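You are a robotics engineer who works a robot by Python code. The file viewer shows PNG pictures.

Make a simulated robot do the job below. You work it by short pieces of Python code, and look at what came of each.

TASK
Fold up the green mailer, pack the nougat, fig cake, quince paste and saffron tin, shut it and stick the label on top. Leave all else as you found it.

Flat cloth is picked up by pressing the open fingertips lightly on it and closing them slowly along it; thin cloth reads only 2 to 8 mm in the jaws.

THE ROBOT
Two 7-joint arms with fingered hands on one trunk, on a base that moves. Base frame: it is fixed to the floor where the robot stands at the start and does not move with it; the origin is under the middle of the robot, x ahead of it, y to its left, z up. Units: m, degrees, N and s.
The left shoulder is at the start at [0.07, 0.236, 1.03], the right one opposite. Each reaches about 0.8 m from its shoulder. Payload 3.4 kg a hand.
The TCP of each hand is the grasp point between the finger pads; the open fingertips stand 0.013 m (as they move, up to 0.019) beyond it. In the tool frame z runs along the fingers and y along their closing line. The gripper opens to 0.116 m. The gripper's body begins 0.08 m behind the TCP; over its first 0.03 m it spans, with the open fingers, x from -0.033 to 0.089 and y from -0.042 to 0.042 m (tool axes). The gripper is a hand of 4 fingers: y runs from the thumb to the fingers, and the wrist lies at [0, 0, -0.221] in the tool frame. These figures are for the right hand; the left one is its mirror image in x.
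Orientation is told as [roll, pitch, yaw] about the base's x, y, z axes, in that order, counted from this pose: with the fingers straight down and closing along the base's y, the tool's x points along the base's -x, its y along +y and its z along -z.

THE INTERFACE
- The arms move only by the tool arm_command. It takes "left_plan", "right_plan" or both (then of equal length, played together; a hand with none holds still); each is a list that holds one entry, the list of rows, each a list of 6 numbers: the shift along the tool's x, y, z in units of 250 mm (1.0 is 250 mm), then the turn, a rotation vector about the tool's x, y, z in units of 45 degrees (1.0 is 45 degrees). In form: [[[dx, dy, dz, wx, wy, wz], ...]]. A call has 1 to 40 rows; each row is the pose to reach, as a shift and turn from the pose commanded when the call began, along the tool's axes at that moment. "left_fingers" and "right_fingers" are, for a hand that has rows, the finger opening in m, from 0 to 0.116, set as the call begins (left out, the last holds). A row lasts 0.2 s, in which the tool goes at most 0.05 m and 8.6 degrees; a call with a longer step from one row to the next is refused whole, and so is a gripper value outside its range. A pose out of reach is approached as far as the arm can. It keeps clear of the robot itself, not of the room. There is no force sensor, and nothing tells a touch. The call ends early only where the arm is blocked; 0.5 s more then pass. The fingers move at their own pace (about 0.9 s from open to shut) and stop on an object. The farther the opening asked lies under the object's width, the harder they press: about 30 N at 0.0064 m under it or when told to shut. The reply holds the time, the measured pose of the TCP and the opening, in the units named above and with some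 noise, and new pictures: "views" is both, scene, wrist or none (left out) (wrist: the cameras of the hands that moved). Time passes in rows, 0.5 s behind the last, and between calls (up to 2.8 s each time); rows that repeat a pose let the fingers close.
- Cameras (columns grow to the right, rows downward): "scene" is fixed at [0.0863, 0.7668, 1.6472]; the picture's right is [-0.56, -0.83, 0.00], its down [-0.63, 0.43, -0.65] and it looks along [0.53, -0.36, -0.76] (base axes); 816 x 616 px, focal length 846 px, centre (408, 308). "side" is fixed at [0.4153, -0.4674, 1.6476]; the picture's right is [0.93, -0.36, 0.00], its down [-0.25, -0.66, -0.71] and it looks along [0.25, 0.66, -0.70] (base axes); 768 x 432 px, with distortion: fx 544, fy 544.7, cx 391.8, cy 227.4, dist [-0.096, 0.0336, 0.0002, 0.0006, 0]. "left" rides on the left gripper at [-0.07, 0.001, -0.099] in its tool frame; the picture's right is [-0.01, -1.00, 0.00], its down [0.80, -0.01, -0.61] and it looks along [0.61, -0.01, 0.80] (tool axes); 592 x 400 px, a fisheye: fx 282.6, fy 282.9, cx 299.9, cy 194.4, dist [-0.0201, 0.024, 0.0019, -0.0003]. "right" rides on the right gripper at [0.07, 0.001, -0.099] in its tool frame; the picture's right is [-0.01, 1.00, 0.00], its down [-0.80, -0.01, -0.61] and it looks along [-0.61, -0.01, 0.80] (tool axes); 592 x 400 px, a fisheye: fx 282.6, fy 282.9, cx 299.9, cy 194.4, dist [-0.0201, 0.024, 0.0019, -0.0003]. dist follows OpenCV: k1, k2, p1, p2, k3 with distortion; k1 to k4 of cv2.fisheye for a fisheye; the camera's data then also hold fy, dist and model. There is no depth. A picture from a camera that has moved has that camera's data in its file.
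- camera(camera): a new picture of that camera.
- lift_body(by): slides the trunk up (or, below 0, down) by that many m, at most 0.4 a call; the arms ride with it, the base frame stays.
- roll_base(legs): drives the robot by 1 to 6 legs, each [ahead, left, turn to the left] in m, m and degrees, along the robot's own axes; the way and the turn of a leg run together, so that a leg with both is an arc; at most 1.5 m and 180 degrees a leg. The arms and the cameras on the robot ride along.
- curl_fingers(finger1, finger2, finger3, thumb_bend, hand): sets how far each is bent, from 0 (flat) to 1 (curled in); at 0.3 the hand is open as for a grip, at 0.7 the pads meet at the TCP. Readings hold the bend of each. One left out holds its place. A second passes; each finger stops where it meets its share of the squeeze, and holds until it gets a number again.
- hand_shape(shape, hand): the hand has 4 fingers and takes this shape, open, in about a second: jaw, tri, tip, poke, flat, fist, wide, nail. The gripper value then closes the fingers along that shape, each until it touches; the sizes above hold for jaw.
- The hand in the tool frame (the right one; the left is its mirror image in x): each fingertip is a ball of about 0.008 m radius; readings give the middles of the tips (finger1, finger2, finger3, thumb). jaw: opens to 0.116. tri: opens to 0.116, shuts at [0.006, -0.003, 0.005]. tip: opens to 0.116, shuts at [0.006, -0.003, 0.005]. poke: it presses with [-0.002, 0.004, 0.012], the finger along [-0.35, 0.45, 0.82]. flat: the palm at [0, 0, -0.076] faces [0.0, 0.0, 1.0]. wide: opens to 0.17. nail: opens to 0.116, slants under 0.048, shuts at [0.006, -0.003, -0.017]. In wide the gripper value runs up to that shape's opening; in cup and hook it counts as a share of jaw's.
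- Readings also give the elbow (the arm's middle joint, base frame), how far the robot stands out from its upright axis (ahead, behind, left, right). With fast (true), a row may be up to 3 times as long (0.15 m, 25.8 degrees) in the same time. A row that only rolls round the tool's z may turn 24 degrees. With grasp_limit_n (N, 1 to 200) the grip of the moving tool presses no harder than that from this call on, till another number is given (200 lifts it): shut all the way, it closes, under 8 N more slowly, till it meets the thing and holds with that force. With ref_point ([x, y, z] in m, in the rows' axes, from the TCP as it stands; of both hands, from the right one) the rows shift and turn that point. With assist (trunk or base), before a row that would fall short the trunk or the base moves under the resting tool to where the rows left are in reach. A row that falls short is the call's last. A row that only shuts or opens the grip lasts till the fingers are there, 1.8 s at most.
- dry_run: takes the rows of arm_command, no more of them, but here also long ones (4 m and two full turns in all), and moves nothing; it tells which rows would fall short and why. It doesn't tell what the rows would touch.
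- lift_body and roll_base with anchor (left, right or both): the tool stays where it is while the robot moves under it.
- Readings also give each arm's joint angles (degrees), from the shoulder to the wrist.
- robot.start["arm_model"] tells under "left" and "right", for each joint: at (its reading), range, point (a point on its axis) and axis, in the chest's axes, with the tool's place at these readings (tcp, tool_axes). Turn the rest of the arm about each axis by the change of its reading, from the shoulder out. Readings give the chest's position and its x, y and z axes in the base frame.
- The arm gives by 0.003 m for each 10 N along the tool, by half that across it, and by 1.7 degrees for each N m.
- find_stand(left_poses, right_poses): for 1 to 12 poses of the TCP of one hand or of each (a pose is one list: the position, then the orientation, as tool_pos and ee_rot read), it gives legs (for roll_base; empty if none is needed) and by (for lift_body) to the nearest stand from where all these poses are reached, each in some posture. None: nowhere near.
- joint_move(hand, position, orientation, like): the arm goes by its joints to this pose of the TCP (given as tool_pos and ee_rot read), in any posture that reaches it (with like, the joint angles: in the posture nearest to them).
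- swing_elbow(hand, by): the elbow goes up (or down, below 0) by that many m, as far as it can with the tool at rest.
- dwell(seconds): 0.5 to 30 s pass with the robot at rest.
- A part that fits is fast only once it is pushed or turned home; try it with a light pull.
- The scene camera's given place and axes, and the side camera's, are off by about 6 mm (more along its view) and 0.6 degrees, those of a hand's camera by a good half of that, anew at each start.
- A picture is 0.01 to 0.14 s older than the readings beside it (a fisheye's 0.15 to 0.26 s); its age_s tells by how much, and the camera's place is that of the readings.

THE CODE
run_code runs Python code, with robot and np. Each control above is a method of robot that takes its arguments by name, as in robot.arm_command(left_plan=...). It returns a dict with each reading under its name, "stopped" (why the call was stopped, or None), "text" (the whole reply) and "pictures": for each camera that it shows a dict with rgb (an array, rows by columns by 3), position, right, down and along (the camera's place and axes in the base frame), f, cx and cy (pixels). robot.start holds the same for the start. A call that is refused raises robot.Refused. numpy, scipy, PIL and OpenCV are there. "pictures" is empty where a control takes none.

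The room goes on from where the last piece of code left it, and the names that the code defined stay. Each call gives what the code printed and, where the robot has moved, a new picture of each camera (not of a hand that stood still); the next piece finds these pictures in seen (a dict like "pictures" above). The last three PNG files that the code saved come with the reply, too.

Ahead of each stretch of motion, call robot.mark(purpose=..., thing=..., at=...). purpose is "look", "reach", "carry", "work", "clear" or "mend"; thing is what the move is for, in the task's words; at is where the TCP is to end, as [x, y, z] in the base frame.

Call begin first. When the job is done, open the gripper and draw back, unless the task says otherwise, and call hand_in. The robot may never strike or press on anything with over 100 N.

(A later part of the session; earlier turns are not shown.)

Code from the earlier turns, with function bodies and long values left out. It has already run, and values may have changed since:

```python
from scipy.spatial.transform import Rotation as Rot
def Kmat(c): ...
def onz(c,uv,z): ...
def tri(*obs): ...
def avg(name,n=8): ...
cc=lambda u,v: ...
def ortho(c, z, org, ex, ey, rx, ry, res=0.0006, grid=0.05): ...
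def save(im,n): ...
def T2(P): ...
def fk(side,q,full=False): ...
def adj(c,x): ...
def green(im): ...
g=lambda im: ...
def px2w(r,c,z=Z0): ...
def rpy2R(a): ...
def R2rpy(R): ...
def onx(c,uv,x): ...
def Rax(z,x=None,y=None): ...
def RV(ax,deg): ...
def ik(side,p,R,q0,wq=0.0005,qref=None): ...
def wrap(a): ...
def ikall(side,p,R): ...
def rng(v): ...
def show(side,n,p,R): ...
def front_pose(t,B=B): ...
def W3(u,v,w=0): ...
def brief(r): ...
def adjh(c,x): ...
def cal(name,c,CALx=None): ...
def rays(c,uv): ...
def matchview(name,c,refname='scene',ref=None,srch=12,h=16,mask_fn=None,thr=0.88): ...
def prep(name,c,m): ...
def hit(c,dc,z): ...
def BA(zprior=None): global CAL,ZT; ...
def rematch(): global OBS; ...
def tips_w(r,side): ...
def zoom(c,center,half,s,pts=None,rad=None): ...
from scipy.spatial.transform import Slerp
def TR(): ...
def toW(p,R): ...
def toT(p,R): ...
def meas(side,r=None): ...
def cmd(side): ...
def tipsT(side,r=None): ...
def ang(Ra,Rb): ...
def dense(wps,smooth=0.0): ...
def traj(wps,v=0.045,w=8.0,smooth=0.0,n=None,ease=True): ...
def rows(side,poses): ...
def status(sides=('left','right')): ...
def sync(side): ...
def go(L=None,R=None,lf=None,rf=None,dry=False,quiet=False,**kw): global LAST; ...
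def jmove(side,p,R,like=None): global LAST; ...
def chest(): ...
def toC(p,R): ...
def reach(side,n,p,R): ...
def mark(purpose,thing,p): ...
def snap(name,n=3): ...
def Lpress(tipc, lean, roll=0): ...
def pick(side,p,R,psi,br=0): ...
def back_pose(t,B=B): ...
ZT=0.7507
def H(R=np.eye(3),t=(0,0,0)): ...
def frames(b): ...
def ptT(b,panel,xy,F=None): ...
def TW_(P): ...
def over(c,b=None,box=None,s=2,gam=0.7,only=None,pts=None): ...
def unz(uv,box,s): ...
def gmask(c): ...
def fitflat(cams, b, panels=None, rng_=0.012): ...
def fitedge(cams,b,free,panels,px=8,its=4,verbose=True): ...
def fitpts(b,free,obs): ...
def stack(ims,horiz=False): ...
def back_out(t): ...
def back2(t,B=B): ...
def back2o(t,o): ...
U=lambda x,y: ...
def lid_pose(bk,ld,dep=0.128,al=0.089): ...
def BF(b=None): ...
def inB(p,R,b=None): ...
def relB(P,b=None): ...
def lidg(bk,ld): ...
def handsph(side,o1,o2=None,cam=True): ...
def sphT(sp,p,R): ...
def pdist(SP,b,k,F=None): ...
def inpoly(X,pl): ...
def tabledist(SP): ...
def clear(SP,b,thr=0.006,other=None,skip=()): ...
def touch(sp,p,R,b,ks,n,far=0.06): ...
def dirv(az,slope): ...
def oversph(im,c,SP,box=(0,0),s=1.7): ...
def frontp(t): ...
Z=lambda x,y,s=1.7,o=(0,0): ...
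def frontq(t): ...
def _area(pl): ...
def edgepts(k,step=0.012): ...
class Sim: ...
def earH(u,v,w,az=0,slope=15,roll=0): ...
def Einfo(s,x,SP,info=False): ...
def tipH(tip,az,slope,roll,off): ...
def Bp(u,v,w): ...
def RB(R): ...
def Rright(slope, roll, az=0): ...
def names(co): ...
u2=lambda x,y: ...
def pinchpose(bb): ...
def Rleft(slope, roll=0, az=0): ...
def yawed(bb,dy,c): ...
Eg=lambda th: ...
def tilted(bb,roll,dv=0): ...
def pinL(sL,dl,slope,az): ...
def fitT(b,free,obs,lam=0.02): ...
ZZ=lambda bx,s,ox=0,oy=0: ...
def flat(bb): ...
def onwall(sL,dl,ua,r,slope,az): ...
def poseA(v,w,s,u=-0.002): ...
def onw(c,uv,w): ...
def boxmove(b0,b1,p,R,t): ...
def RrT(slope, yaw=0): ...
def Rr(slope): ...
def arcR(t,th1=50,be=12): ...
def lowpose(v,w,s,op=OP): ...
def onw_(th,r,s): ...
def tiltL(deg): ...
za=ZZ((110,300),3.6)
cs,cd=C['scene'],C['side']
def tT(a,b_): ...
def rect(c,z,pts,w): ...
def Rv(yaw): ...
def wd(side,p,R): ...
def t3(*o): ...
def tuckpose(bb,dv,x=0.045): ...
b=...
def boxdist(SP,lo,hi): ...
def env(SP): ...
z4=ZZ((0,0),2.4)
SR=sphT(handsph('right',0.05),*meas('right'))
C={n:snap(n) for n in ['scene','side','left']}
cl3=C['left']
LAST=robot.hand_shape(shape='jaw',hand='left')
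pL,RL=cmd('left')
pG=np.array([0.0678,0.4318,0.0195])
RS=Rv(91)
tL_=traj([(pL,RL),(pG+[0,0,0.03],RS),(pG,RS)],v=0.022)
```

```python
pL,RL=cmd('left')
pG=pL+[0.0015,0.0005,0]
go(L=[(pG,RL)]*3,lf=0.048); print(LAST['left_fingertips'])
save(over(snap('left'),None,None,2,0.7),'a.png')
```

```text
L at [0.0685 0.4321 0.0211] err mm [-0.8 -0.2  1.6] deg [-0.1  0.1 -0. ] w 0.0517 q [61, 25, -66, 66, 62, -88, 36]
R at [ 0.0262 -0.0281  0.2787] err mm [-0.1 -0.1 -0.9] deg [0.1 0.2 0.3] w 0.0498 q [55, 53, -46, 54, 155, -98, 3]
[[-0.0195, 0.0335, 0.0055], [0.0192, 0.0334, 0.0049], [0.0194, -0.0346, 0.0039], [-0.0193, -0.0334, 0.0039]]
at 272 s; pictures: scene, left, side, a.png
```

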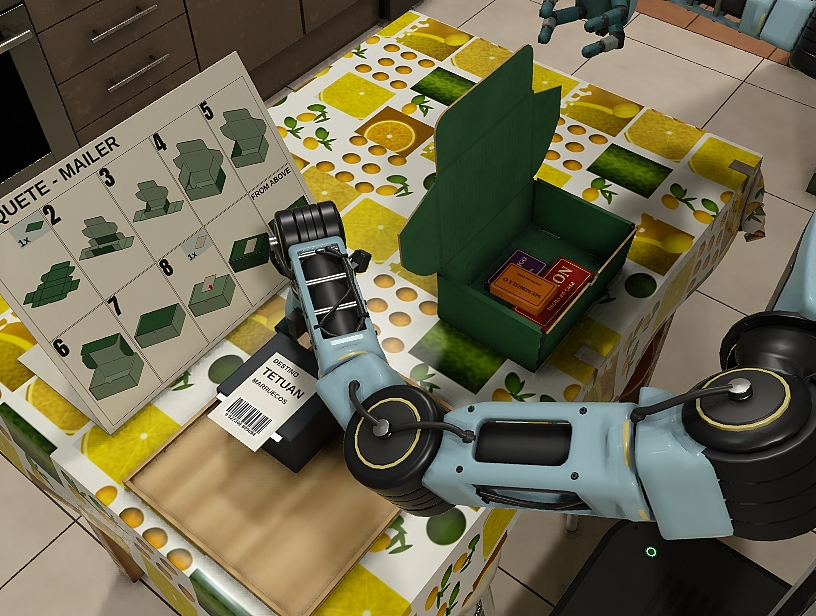

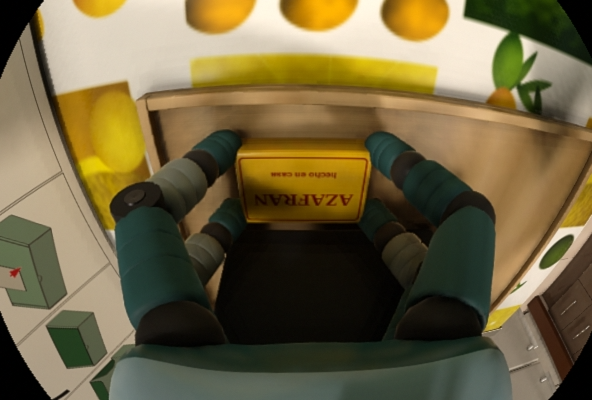

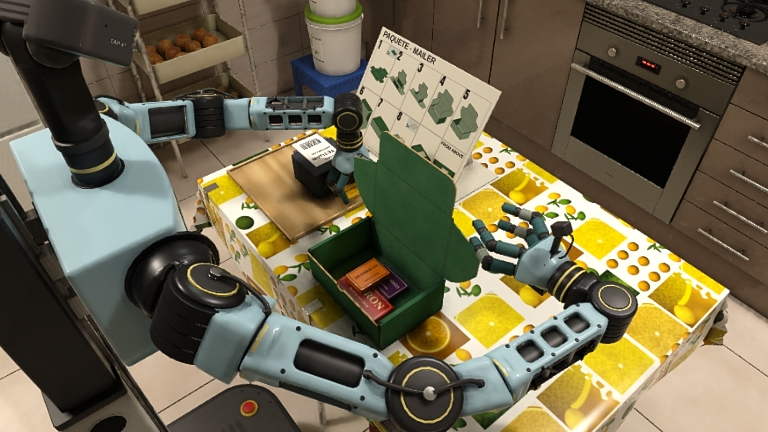

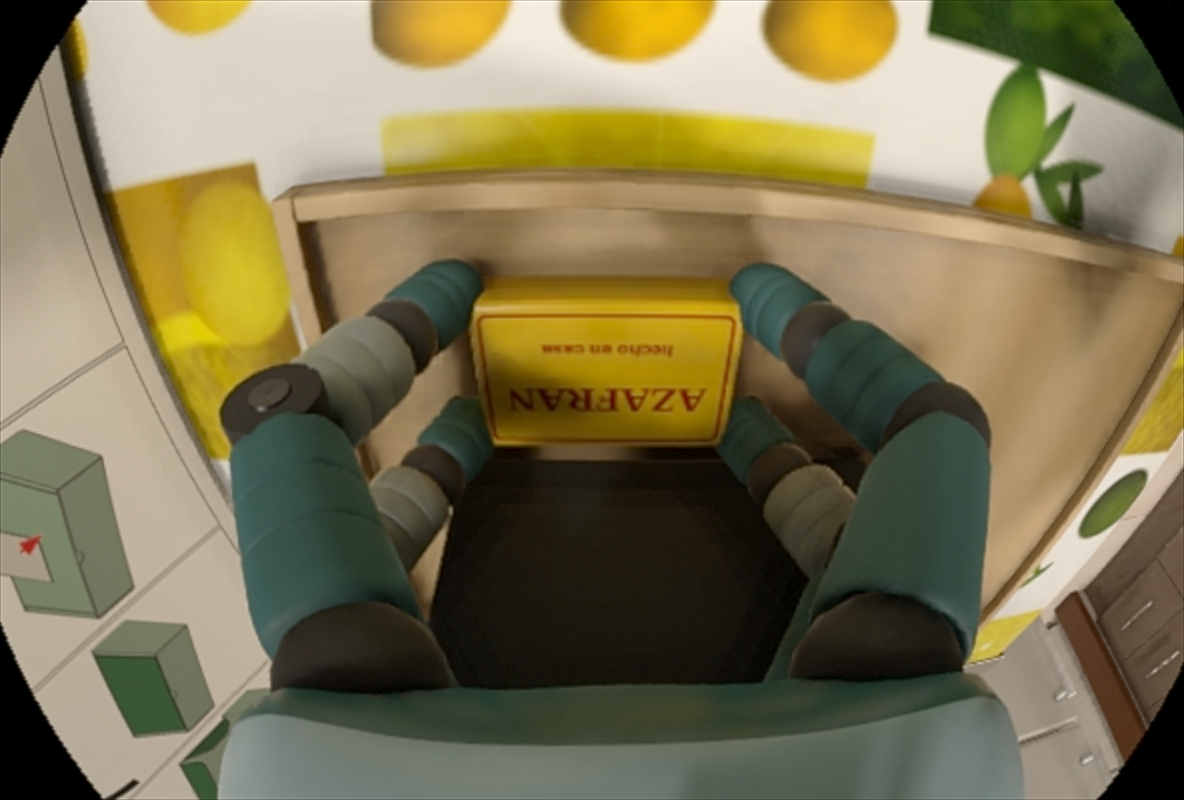

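```python
pL,RL=cmd('left')
pP=Bp(-0.001,-0.033,0.0335); RP=RB(Rv(90))
wL=[(pL,RL),(pL+[0,-0.002,0.085],RL),(np.array([0.055,0.462,0.128]),RL),(np.array([-0.03,0.466,0.13]),RL),(np.array([-0.085,0.38,0.13]),RP),(pP+[-0.006,0.02,0.095],RP),(pP+[-0.002,0,0.07],RP),(pP+[0,0,0.012],RP)]
tL_=traj(wL,v=0.038,smooth=0.012)+[(pP+[0,0,0.004],RP),(pP,RP)]
for p,R in tL_:
    SP=sphT(handsph('left',0.054),p,R); print(p.round(3),clear(SP,b,0.018,SR),env(SP)['disp'])
r=robot.dry_run(left_plan=[rows('left',tL_)]); print(r['text'][:60])
```

```text
[0.069 0.432 0.038] {} 10
[0.069 0.431 0.074] {} 11
[0.066 0.438 0.109] {} 18
[0.047 0.461 0.127] {} 33
[0.01  0.464 0.129] {} 35
[-0.026  0.463  0.13 ] {} 36
[-0.049  0.436  0.13 ] {} 39
[-0.069  0.405  0.13 ] {} 60
[-0.084  0.372  0.13 ] {} 91
[-0.084  0.336  0.13 ] {} 121
[-0.082  0.299  0.129] {} 154
[-0.081  0.263  0.129] {} 188
[-0.08   0.227  0.129] {} 223
[-0.079  0.19   0.129] {} 259
[-0.077  0.154  0.126] {} 294
[-0.074  0.131  0.1  ] {} 314
[-0.072  0.129  0.064] {'lid': (14.9, 8)} 309
[-0.072  0.129  0.045] {'front': (16.6, 40), 'back': (12.8, 8), 'lid': (13.0, 8)} 305
[-0.072  0.129  0.038] {'front': (15.8, 40), 'back': (12.6, 8), 'lid': (15.0, 8)} 303
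[-0.072  0.129  0.034] {'front': (15.4, 40), 'back': (12.4, 8), 'lid': (16.8, 8)} 302
every row is in reach
left fingertips at the last pose, as n
at 272 s; pictures: scene, side
```

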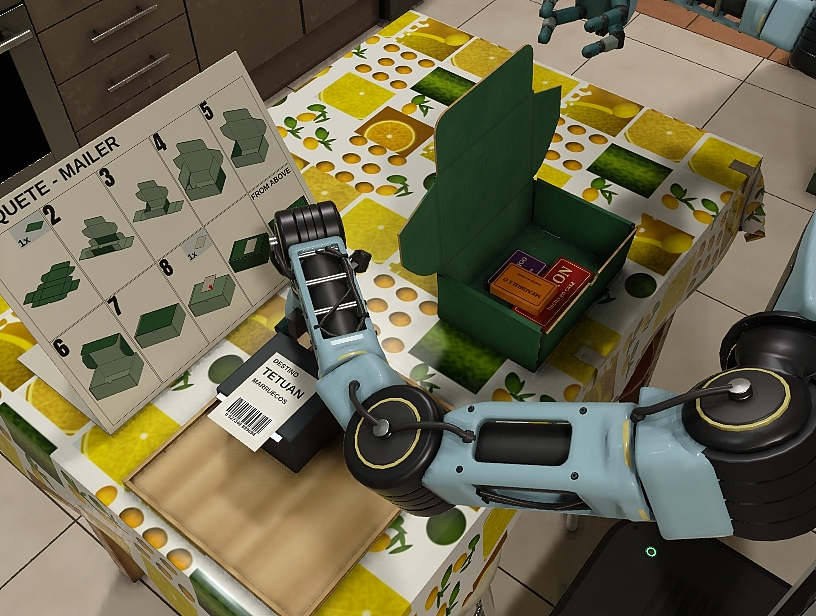

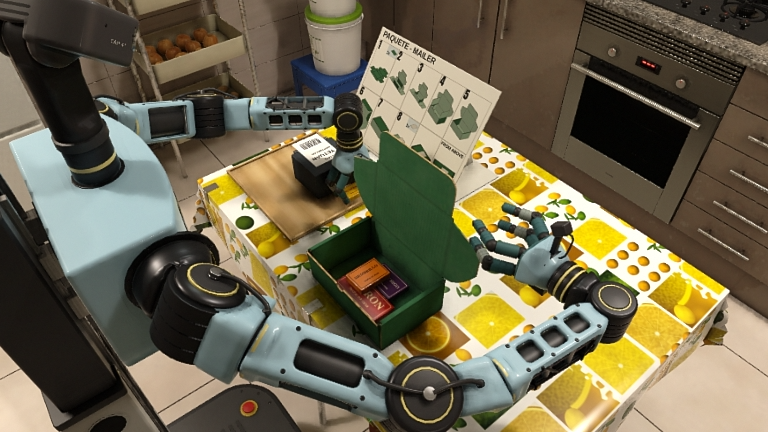

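```python
mark('carry','saffron tin',pP)
go(L=tL_); print(LAST['left_gripper_width'])
C={n:snap(n) for n in ['scene','side','left','right']}
save(over(C['right'],b,None,2,0.7),'a.png')
```

```text
L at [-0.0729  0.1282  0.0353] err mm [-1.4 -0.6  1.8] deg [-0.2 -0.   0. ] w 0.0518 q [66, -11, -83, 63, 63, -89, 73]
R at [ 0.0265 -0.0282  0.2786] err mm [ 0.1 -0.2 -1. ] deg [0.1 0.1 0.3] w 0.0498 q [55, 53, -46, 54, 155, -98, 3]
0.0518
at 276 s; pictures: scene, left, side, a.png
```

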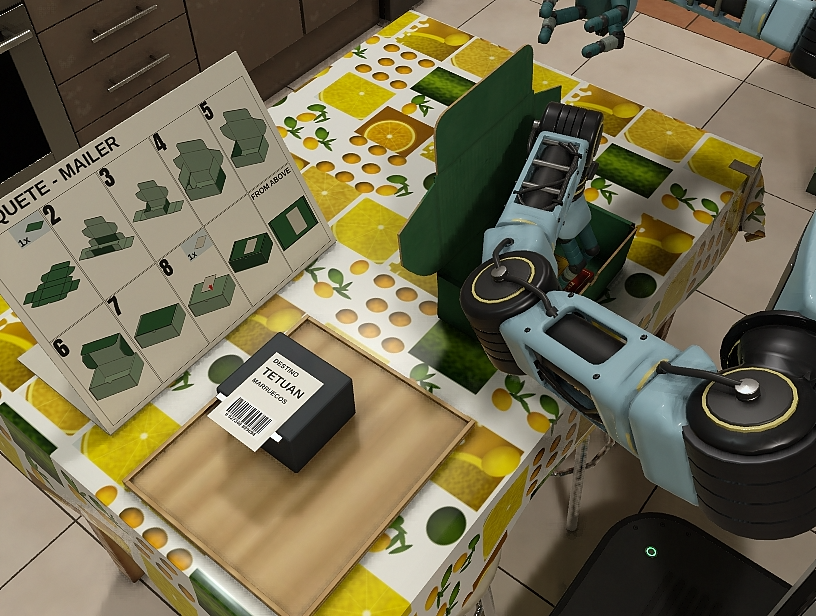

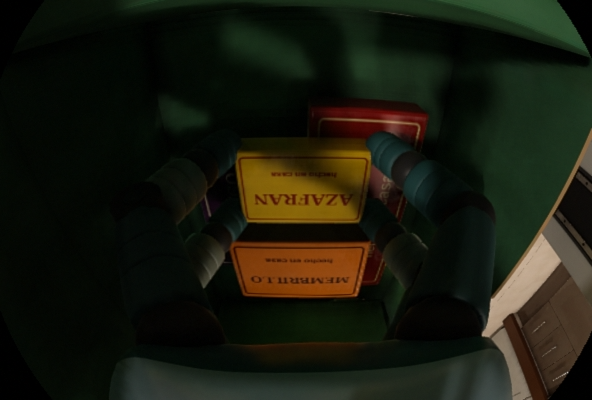

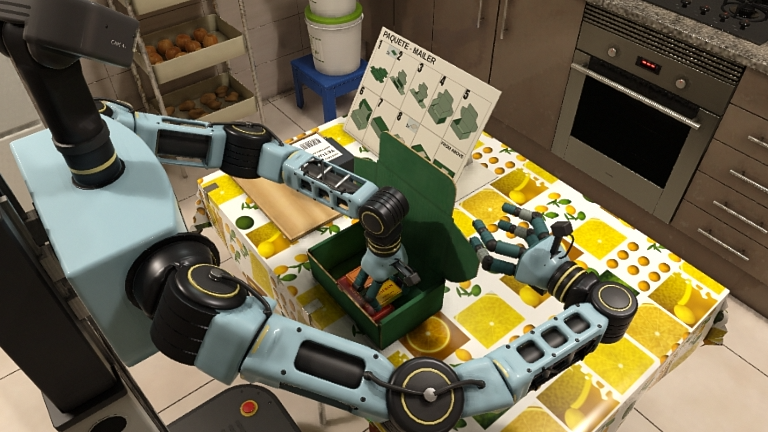

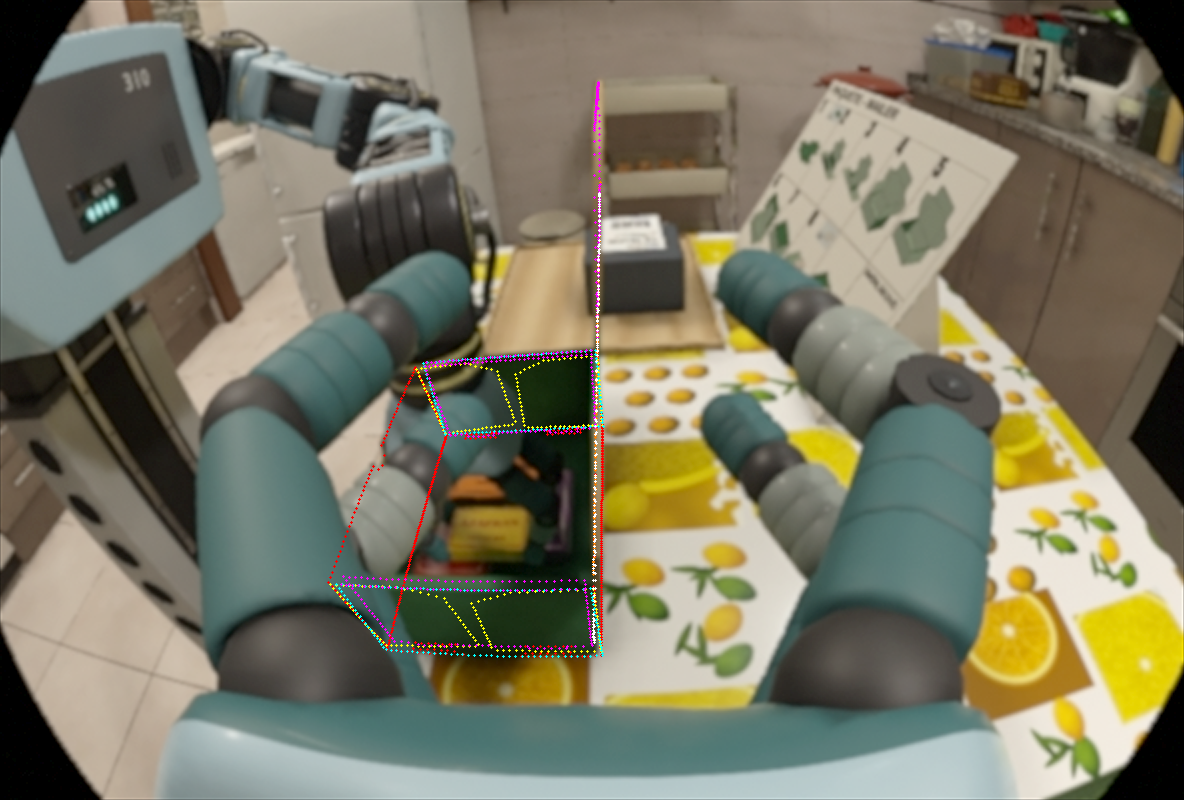

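```python
b=fitedge([C['side'],C['scene']],b,['u','v','yaw','lid','tuck'],['tuck','wL','wR','sL','lid'],px=4)
BX=dict(b); eu=RB(np.eye(3))[:,0]; ev=RB(np.eye(3))[:,1]
def tuckp(side,bb,dv,x=0.045,n=0):
    F=frames(bb)['tuck']; s=1 if side=='left' else -1
    return F[:3,:3]@np.array([x,s*dv,n])+F[:3,3],Rax(-s*F[:3,1],x=-s*F[:3,0])
pL,RL=cmd('left'); pR,RR=cmd('right')
pT,RT=tuckp('left',b,0.081); p1,_=tuckp('left',b,0.15)
def sl(Ra,Rb,t): return Slerp([0,1],Rot.from_matrix([Ra,Rb]))(t).as_matrix()
wL=[(pL,RL),(pL+[-0.004,0,0.095],RL),(Bp(0.0,0.12,0.215),sl(RL,RT,0.5)),(Bp(0.045,0.165,0.275),sl(RL,RT,0.85)),(p1,RT),(pT,RT)]
tL_=[(pL+[0,0,0.002],RL)]+traj(wL,v=0.038,smooth=0.014)
k=6; tR_=[(pR,RR)]*(len(tL_)-k)+traj([(pR,RR),tuckp('right',b,0.081)],n=k)
for (p,R),(q,Q) in zip(tL_,tR_):
    SP=sphT(handsph('left',0.066),p,R); SR=sphT(handsph('right',0.05),q,Q); print(relB(p).round(3),clear(SP,b,0.015,SR),clear(SR,b,0.015))
for ph in(0,50,90,100,105):
    bb=dict(b,tuck=ph); print(ph,[ (clear(sphT(handsph(s,0.002),*tuckp(s,bb,0.081)),bb,0.015,skip=('tuck',)),round(wd(s,*tuckp(s,bb,0.081)),3)) for s in('left','right')])
rollL=traj([tuckp('left',dict(b,tuck=a),0.081) for a in np.linspace(b['tuck'],100,11)]); rollR=traj([tuckp('right',dict(b,tuck=a),0.081) for a in np.linspace(b['tuck'],100,11)])
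r=robot.dry_run(left_plan=[rows('left',tL_+rollL)],right_plan=[rows('right',tR_+rollR)]); print(r['text'][:500],len(tL_),len(rollL))
```

```text
{'u': -0.0694, 'v': 0.1619, 'yaw': 0.2, 'lid': -3.5, 'tuck': 1.7} n 86 mad px 0.27
[-0.002 -0.033  0.035] {'front': (13.2, 56), 'back': (12.5, 8)} {}
[-0.003 -0.033  0.052] {'front': (14.3, 56), 'back': (14.0, 8), 'lid': (13.9, 8)} {}
[-0.005 -0.033  0.088] {} {}
[-0.006 -0.03   0.124] {} {}
[-0.005 -0.006  0.144] {} {}
[-0.004  0.02   0.158] {} {}
[-0.003  0.046  0.173] {} {}
[-0.002  0.071  0.188] {} {}
[-0.001  0.097  0.202] {} {}
[0.002 0.12  0.217] {} {}
[0.012 0.132 0.231] {} {}
[0.023 0.143 0.246] {} {}
[0.034 0.154 0.26 ] {} {}
[0.047 0.163 0.273] {} {}
[0.073 0.157 0.278] {} {}
[0.095 0.135 0.28 ] {} {}
[0.095 0.099 0.28 ] {} {}
[0.095 0.081 0.28 ] {} {}
0 [({}, np.float64(0.462)), ({}, np.float64(0.494))]
50 [({}, np.float64(0.431)), ({}, np.float64(0.465))]
90 [({'wL': (11.1, 80)}, np.float64(0.427)), ({'wR': (11.5, 64)}, np.float64(0.461))]
100 [({'lid': (9.3, 40), 'wL': (5.5, 80)}, np.float64(0.43)), ({'lid': (9.3, 56), 'wR': (5.9, 64)}, np.float64(0.463))]
105 [({'lid': (5.9, 40), 'wL': (2.5, 80)}, np.float64(0.431)), ({'lid': (5.9, 56), 'wR': (2.9, 64)}, np.float64(0.465))]
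every row is in reach
left fingertips at the last pose, as now bent (base frame): [[0.638, 0.282, 1.014], [0.674, 0.294, 1.017], [0.679, 0.297, 0.95], [0.643, 0.285, 0.946]]
right fingertips at the last pose, as now bent (base frame): [[0.685, 0.137, 1.013], [0.722, 0.147, 1.016], [0.727, 0.149, 0.95], [0.692, 0.139, 0.947]] 18 14
at 276 s; pictures: scene, side
```

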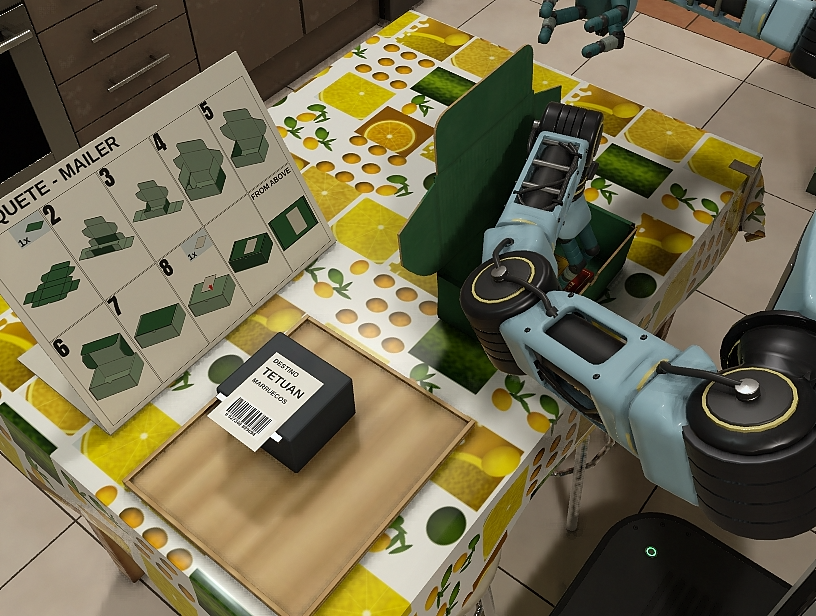

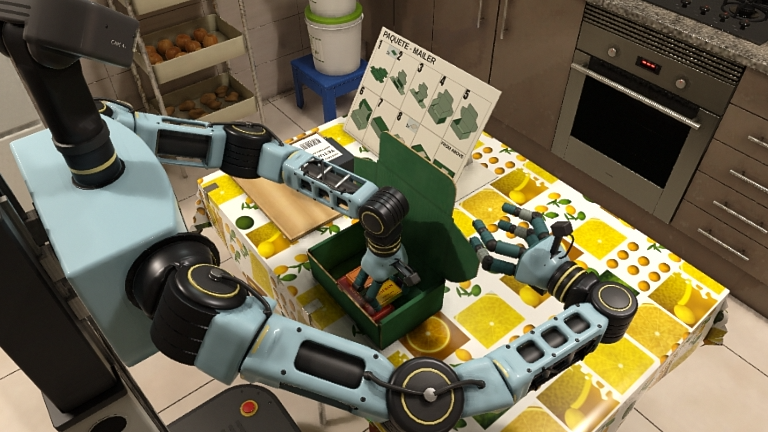

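```python
mark('reach','green mailer tuck flap',tL_[-1][0])
go(L=tL_,R=tR_,lf=0.066)
C={n:snap(n) for n in ['scene','side','left','right']}
save(stack([over(C['left'],b,None,1.3,0.7,only=['tuck','lid','wL','wR']),over(C['right'],b,None,1.3,0.7,only=['tuck','lid','wL','wR'])],True),'a.png')
```

```text
L at [0.0252 0.2437 0.2831] err mm [-0.6  0.4  3.3] deg [-0.2  0.1 -0.3] w 0.0665 q [40, 23, -31, 86, 118, -63, 26]
R at [0.0263 0.081  0.2793] err mm [-0.  -0.2 -0.5] deg [-0.  -0.1  0.3] w 0.0498 q [42, 46, -30, 75, 142, -82, 13]
at 281 s; pictures: scene, right, left, side, a.png
```

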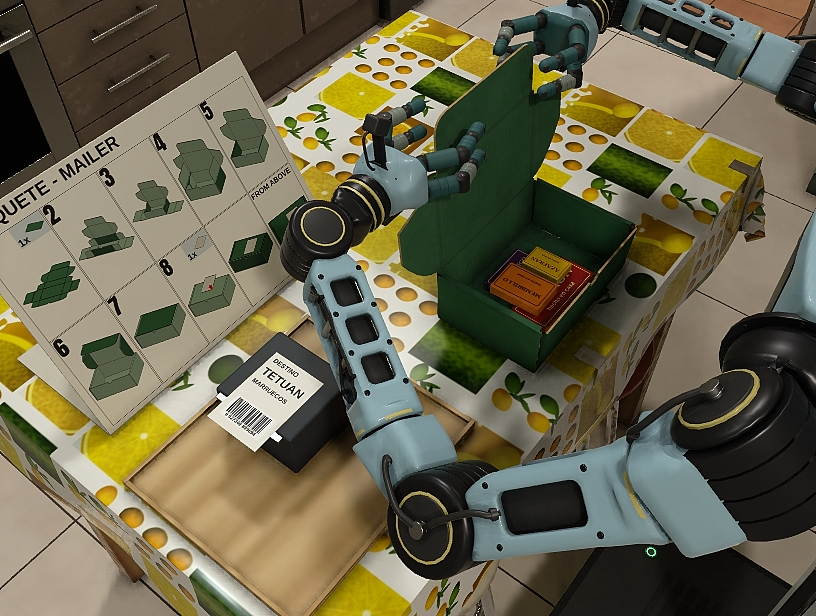

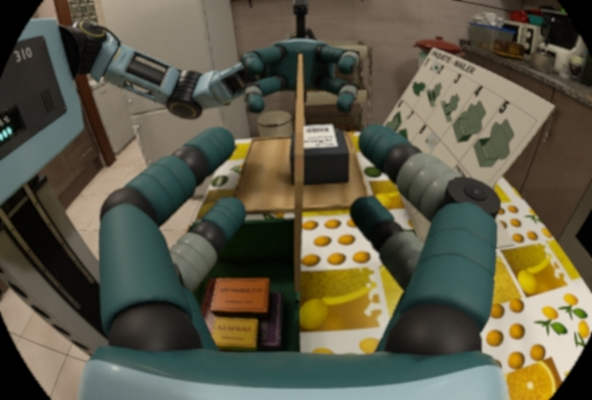

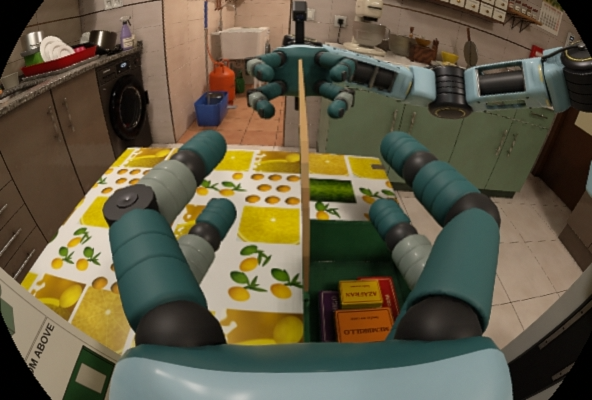

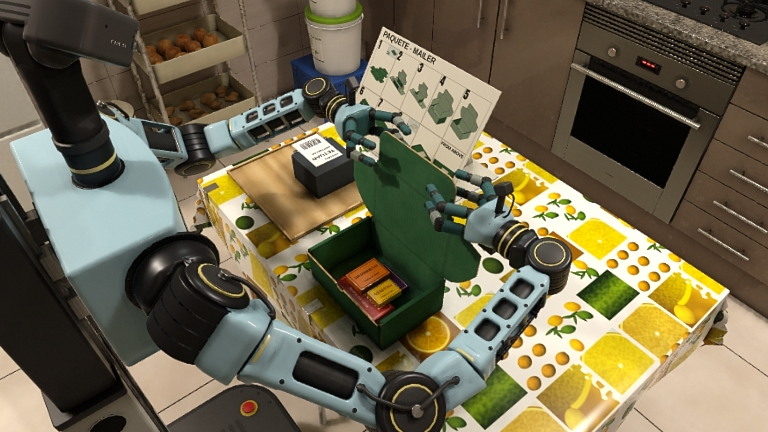

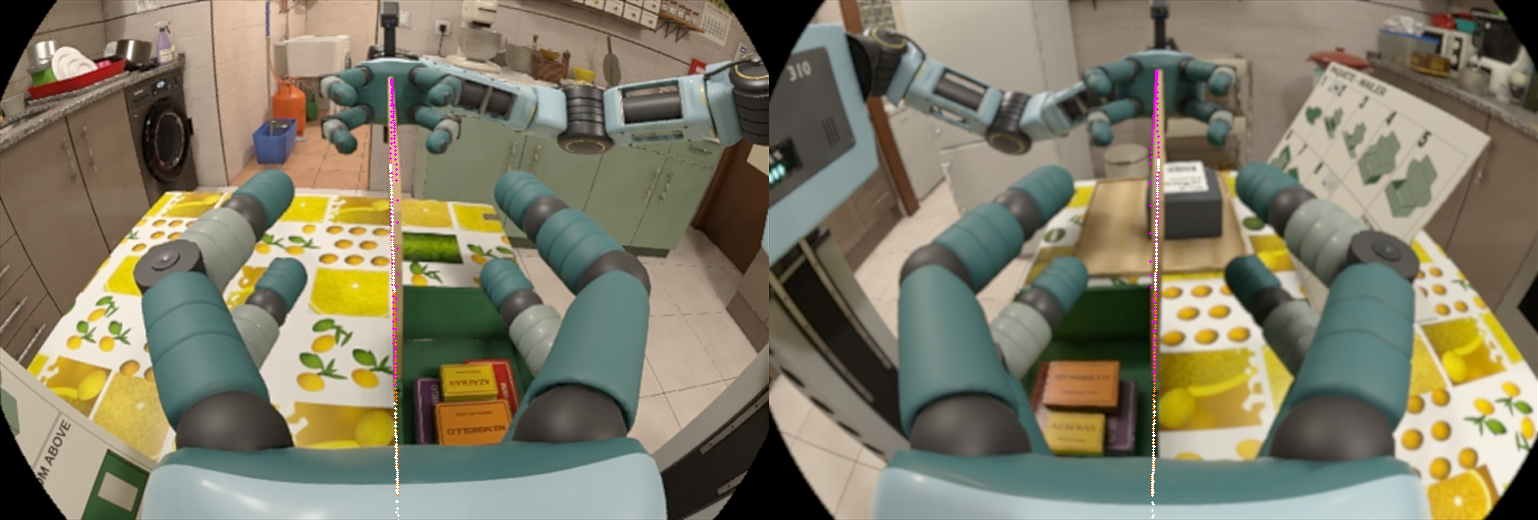

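```python
mark('work','green mailer tuck flap',rollL[-1][0])
go(L=[cmd('left')],R=[cmd('right')],lf=0.0,rf=0.0); print(LAST['left_fingertips'],LAST['right_fingertips'])
ok=all(abs(t[1])<0.013 for s in('left','right') for t in LAST[s+'_fingertips'])
if ok:
    bl=lambda a:dict(b,tuck=a,lid=b['lid']+3*a/100)
    rollL=traj([tuckp('left',bl(a),0.081) for a in np.linspace(b['tuck'],101,11)]); rollR=traj([tuckp('right',bl(a),0.081) for a in np.linspace(b['tuck'],101,11)])
    go(L=rollL,R=rollR); b=bl(101); print(LAST['left_fingertips'],LAST['right_fingertips'])
    C={n:snap(n) for n in ['scene','side','left','right']}
    save(stack([over(C['left'],b,None,1.3,0.7,only=['tuck','lid','wL','wR']),over(C['right'],b,None,1.3,0.7,only=['tuck','lid','wL','wR'])],True),'a.png')
    save(over(C['scene'],b,(380,30,680,380),3,0.7),'b.png')
```

```text
L at [0.0254 0.2432 0.2831] err mm [-0.4 -0.1  3.3] deg [-0.2  0.2 -0.3] w 0.0002 q [40, 23, -31, 86, 118, -63, 26]
R at [0.0265 0.0829 0.279 ] err mm [ 0.1  1.6 -0.8] deg [-0.1 -0.1  0.2] w 0.0 q [42, 45, -30, 75, 142, -82, 13]
[[-0.0197, 0.0071, 0.0048], [0.0191, 0.0063, 0.0046], [0.0185, -0.0074, 0.004], [-0.02, -0.0061, 0.0035]] [[0.0191, 0.007, 0.0038], [-0.0181, 0.0063, 0.003], [-0.0194, -0.006, 0.0041], [0.0188, -0.0049, 0.0039]]
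L at [-0.0315  0.2422  0.2293] err mm [-2.1 -0.8  0.8] deg [-0.1 -0.  -0.3] w 0.0002 q [22, 18, -21, 98, 107, -68, -76]
R at [-0.03    0.0825  0.2293] err mm [-1.2  1.5  0.8] deg [ 0.2 -0.2 -0.3] w 0.0 q [19, 38, -8, 87, 129, -86, -87]
[[-0.019, 0.006, 0.0049], [0.0195, 0.0051, 0.0036], [0.0185, -0.0074, 0.004], [-0.02, -0.0061, 0.0035]] [[0.0191, 0.0072, 0.0033], [-0.0181, 0.0063, 0.003], [-0.0194, -0.006, 0.0041], [0.0188, -0.0049, 0.0039]]
at 287 s; pictures: scene, right, left, side, a.png, b.png
```

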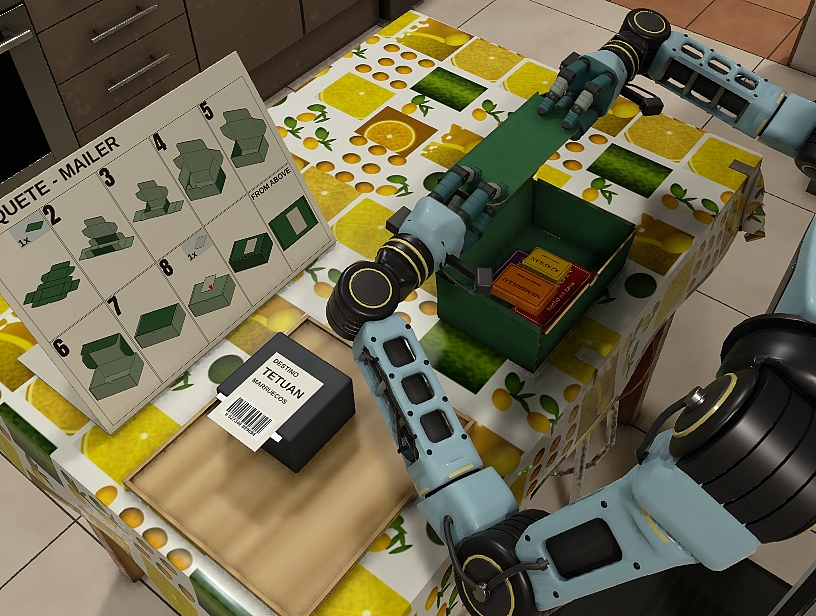

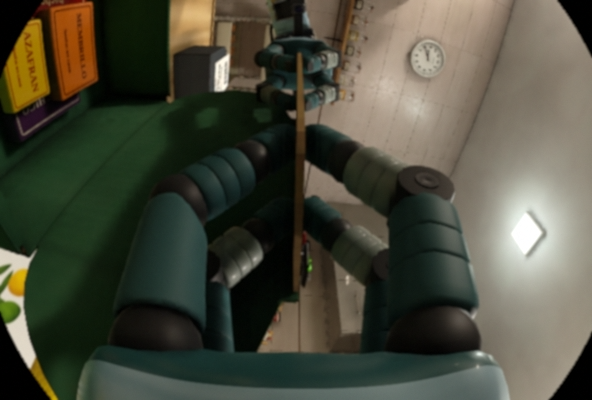

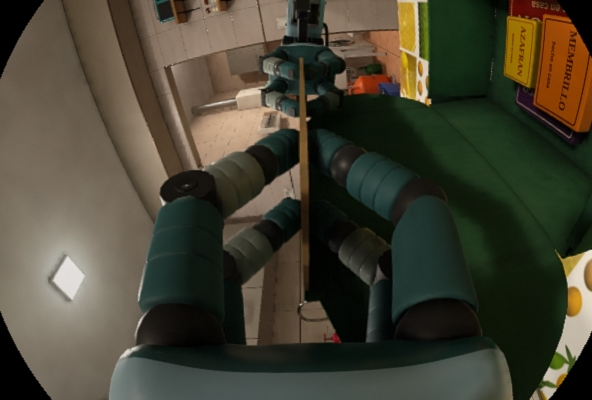

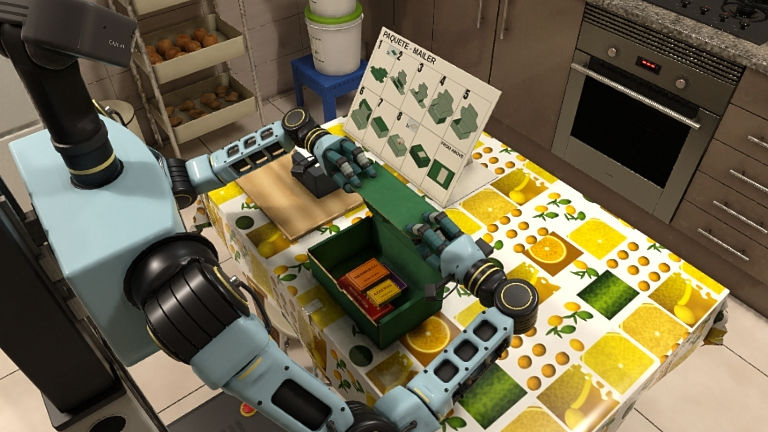

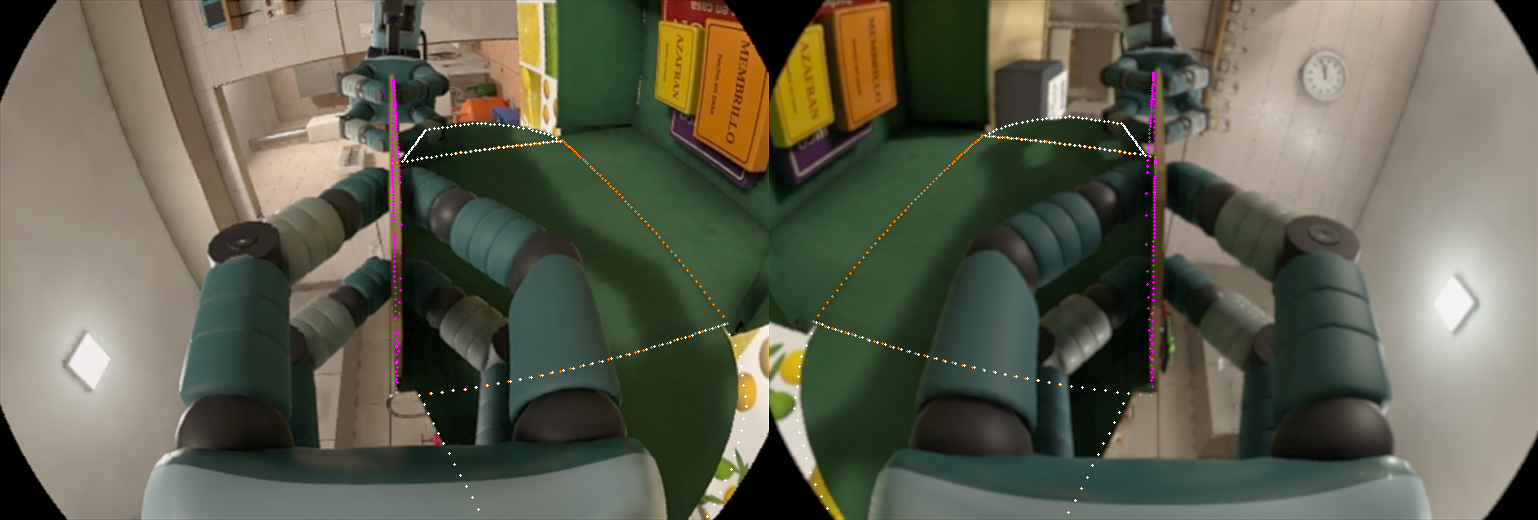

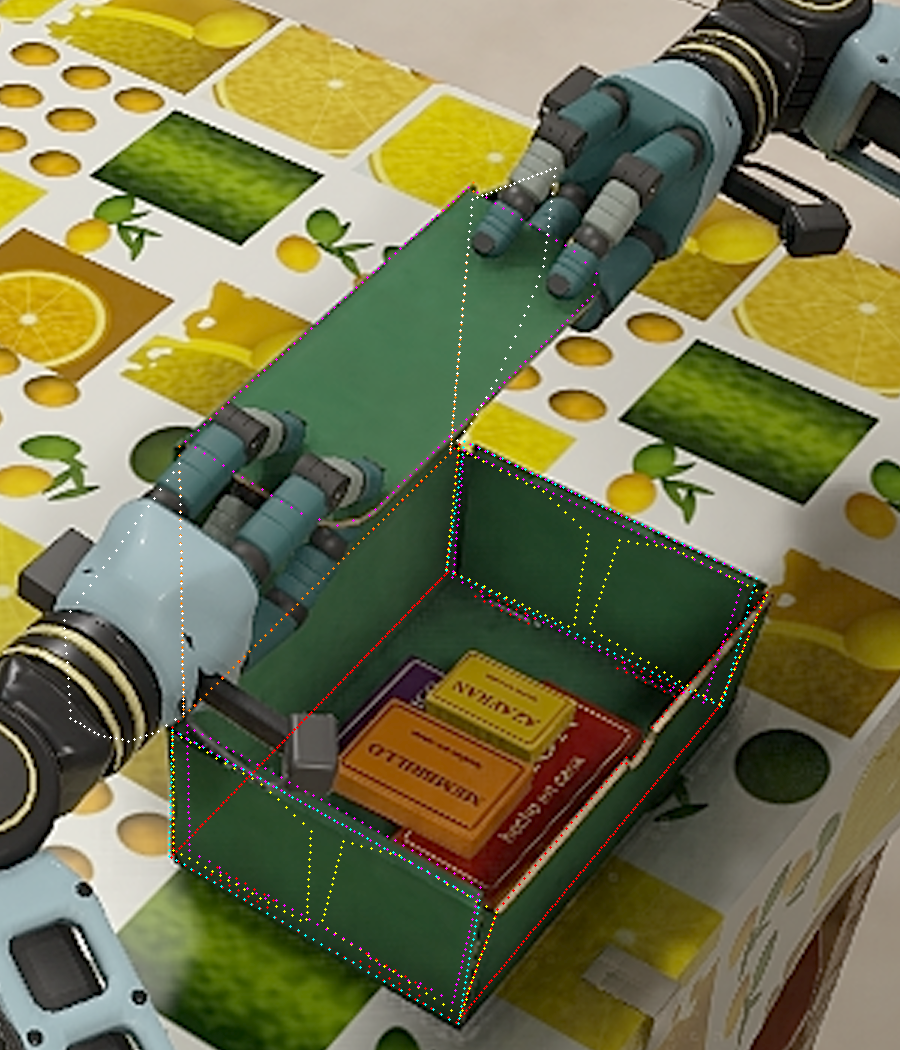

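```python
def elb(): return {s:(T2(np.array(LAST[s+'_elbow']))-[0,0,ZT]).round(3).tolist() for s in('left','right')}
print(elb())
def wingp(side,bb,r,yaw,x=0.095):
    s=1 if side=='left' else -1; F=frames(bb); Fw=F['w'+side[0].upper()]; Fl=F['lid'][:3,:3]
    p=Fw[:3,:3]@np.array([x,s*r,0])+Fw[:3,3]; a=np.radians(yaw)
    z=-s*Fl[:,1]*np.cos(a)-Fl[:,2]*np.sin(a)
    return p-0.004*z,Rax(z,x=-s*Fl[:,0])
bw=dict(b,lid=-2.5,tuck=58)
print(frames(bw)['lid'][:3,:3].round(2))
T={}
for side in('left','right'):
    s=1 if side=='left' else -1
    wp=[cmd(side),tuckp(side,dict(b,tuck=82),0.086),tuckp(side,dict(bw,tuck=66),0.105),tuckp(side,dict(bw,tuck=48),0.135,n=-0.004)]
    pw,Rw=wingp(side,bw,0.055,14)
    p2=wingp(side,bw,0.055,0,x=0.185); wp+=[(p2[0]-0.006*eu,sl(wp[-1][1],p2[1],0.75)),(wingp(side,bw,0.055,7,x=0.135)),(pw,Rw)]
    T[side]=wp
n=max(len(traj(T[s],smooth=0.008,v=0.03)) for s in T); TT={s:traj(T[s],smooth=0.008,n=n) for s in T}
for i in range(n):
    tk=max(58,101-8*i)
    print(i,[(relB(TT[s][i][0]).round(3).tolist(),clear(sphT(handsph(s,0.044),*TT[s][i]),dict(bw,tuck=tk),0.01)) for s in T][0], clear(sphT(handsph('right',0.044),*TT['right'][i]),dict(bw,tuck=tk),0.01))
def sq(side): return [wingp(side,dict(bw,wL=a,wR=a),0.055,y) for a,y in[(0,14),(10,24),(22,34),(35,42),(50,47),(65,51),(80,54),(95,57)]]
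SQ={s:traj(sq(s),v=0.012) for s in T}; print(len(SQ['left']))
for a,y in[(50,47),(95,57)]:
    bb=dict(bw,wL=a,wR=a); print([(clear(sphT(handsph(s,0.002),*wingp(s,bb,0.055,y)),bb,0.02),round(wd(s,*wingp(s,bb,0.055,y)),3)) for s in T])
r=robot.dry_run(left_plan=[rows('left',TT['left']+SQ['left'])],right_plan=[rows('right',TT['right']+SQ['right'])]); print(r['text'][:600])
```

```text
{'left': [-0.303, 0.574, 0.148], 'right': [-0.331, -0.14, 0.184]}
[[ 0.07 -0.   -1.  ]
 [ 0.    1.   -0.  ]
 [ 1.    0.    0.07]]
0 ([0.04, 0.082, 0.231], {}) {}
1 ([0.04, 0.084, 0.237], {}) {}
2 ([0.041, 0.086, 0.243], {}) {}
3 ([0.044, 0.093, 0.248], {}) {}
4 ([0.048, 0.101, 0.254], {}) {}
5 ([0.053, 0.111, 0.259], {}) {}
6 ([0.057, 0.124, 0.265], {}) {}
7 ([0.062, 0.135, 0.27], {}) {}
8 ([0.067, 0.142, 0.27], {}) {}
9 ([0.072, 0.148, 0.27], {}) {}
10 ([0.078, 0.155, 0.27], {}) {}
11 ([0.083, 0.161, 0.27], {}) {}
12 ([0.087, 0.166, 0.262], {}) {}
13 ([0.088, 0.166, 0.236], {}) {}
14 ([0.087, 0.166, 0.201], {}) {}
15 ([0.085, 0.166, 0.18], {}) {}
10
[({'wL': (-2.6, 0)}, np.float64(0.301)), ({'wR': (-2.6, 16)}, np.float64(0.342))]
[({'wL': (-4.0, 0)}, np.float64(0.291)), ({'wR': (-4.0, 0)}, np.float64(0.287))]
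every row is in reach
left fingertips at the last pose, as now bent (base frame): [[0.639, 0.315, 0.953], [0.635, 0.313, 0.915], [0.632, 0.302, 0.916], [0.635, 0.304, 0.954]]
right fingertips at the last pose, as now bent (base frame): [[0.706, 0.109, 0.953], [0.702, 0.109, 0.915], [0.693, 0.117, 0.915], [0.696, 0.117, 0.953]]
at 287 s; pictures: scene, side
```

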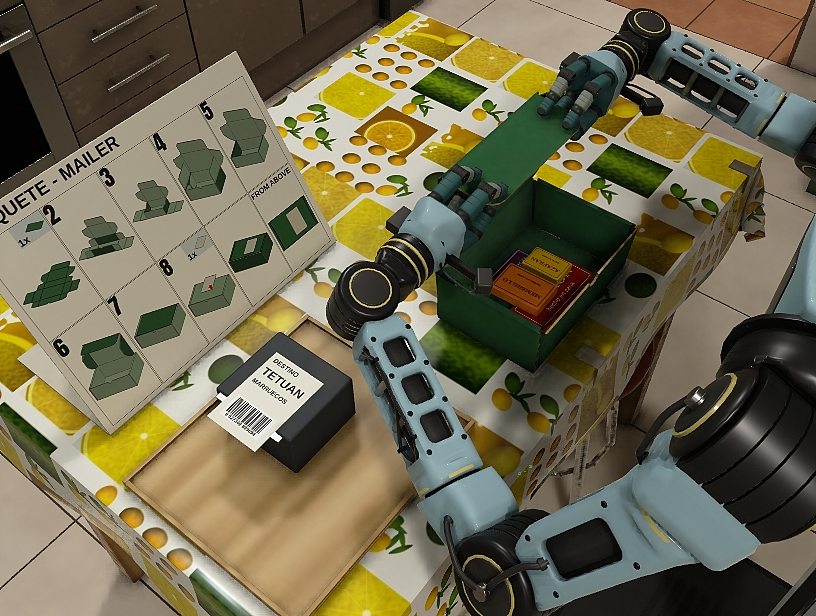

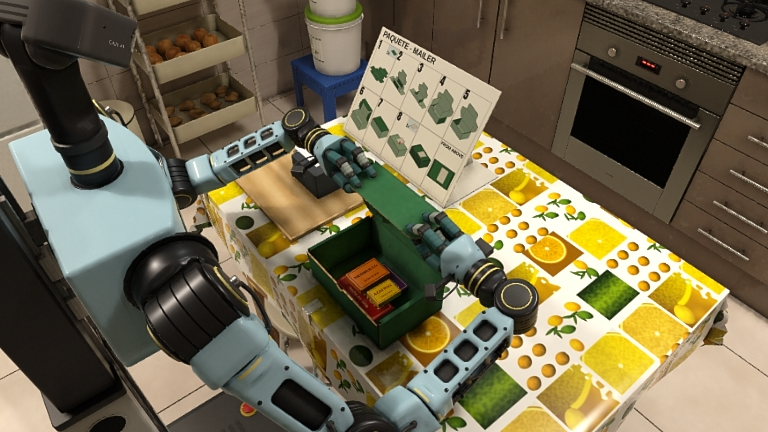

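```python
T2_={s:T[s][:5] for s in T}
n=max(len(traj(T2_[s],smooth=0.008,v=0.03)) for s in T); TT={s:traj(T2_[s],smooth=0.008,n=n) for s in T}
mark('reach','green mailer wings',T['left'][-1][0])
go(L=TT['left'],R=TT['right'],lf=0.05,rf=0.05); print(elb())
C={n:snap(n) for n in ['scene','side','left','right']}
b=fitedge([C['side'],C['scene'],C['left'],C['right']],dict(bw,lid=-3),['u','v','yaw','lid','tuck'],['tuck','wL','wR','sL','lid'],px=8)
save(stack([over(C['left'],b,None,1.3,0.7,only=['tuck','lid','wL','wR']),over(C['right'],b,None,1.3,0.7,only=['tuck','lid','wL','wR'])],True),'a.png')
save(over(C['scene'],b,(380,30,680,380),3,0.7),'b.png')
```

```text
L at [0.0166 0.33   0.2694] err mm [-0.   1.8 -0.1] deg [0.1 0.1 0.2] w 0.0503 q [34, 32, -22, 88, 124, -72, 11]
R at [ 0.017  -0.0052  0.2678] err mm [-1.  -1.4 -1.6] deg [0.  0.  0.4] w 0.0501 q [43, 48, -26, 62, 143, -96, -2]
{'left': [-0.274, 0.629, 0.195], 'right': [-0.283, -0.172, 0.255]}
{'u': -0.0518, 'v': 0.1571, 'yaw': 0.4, 'lid': 5.4, 'tuck': 46.1} n 307 mad px 0.70
at 291 s; pictures: scene, right, left, side, a.png, b.png
```

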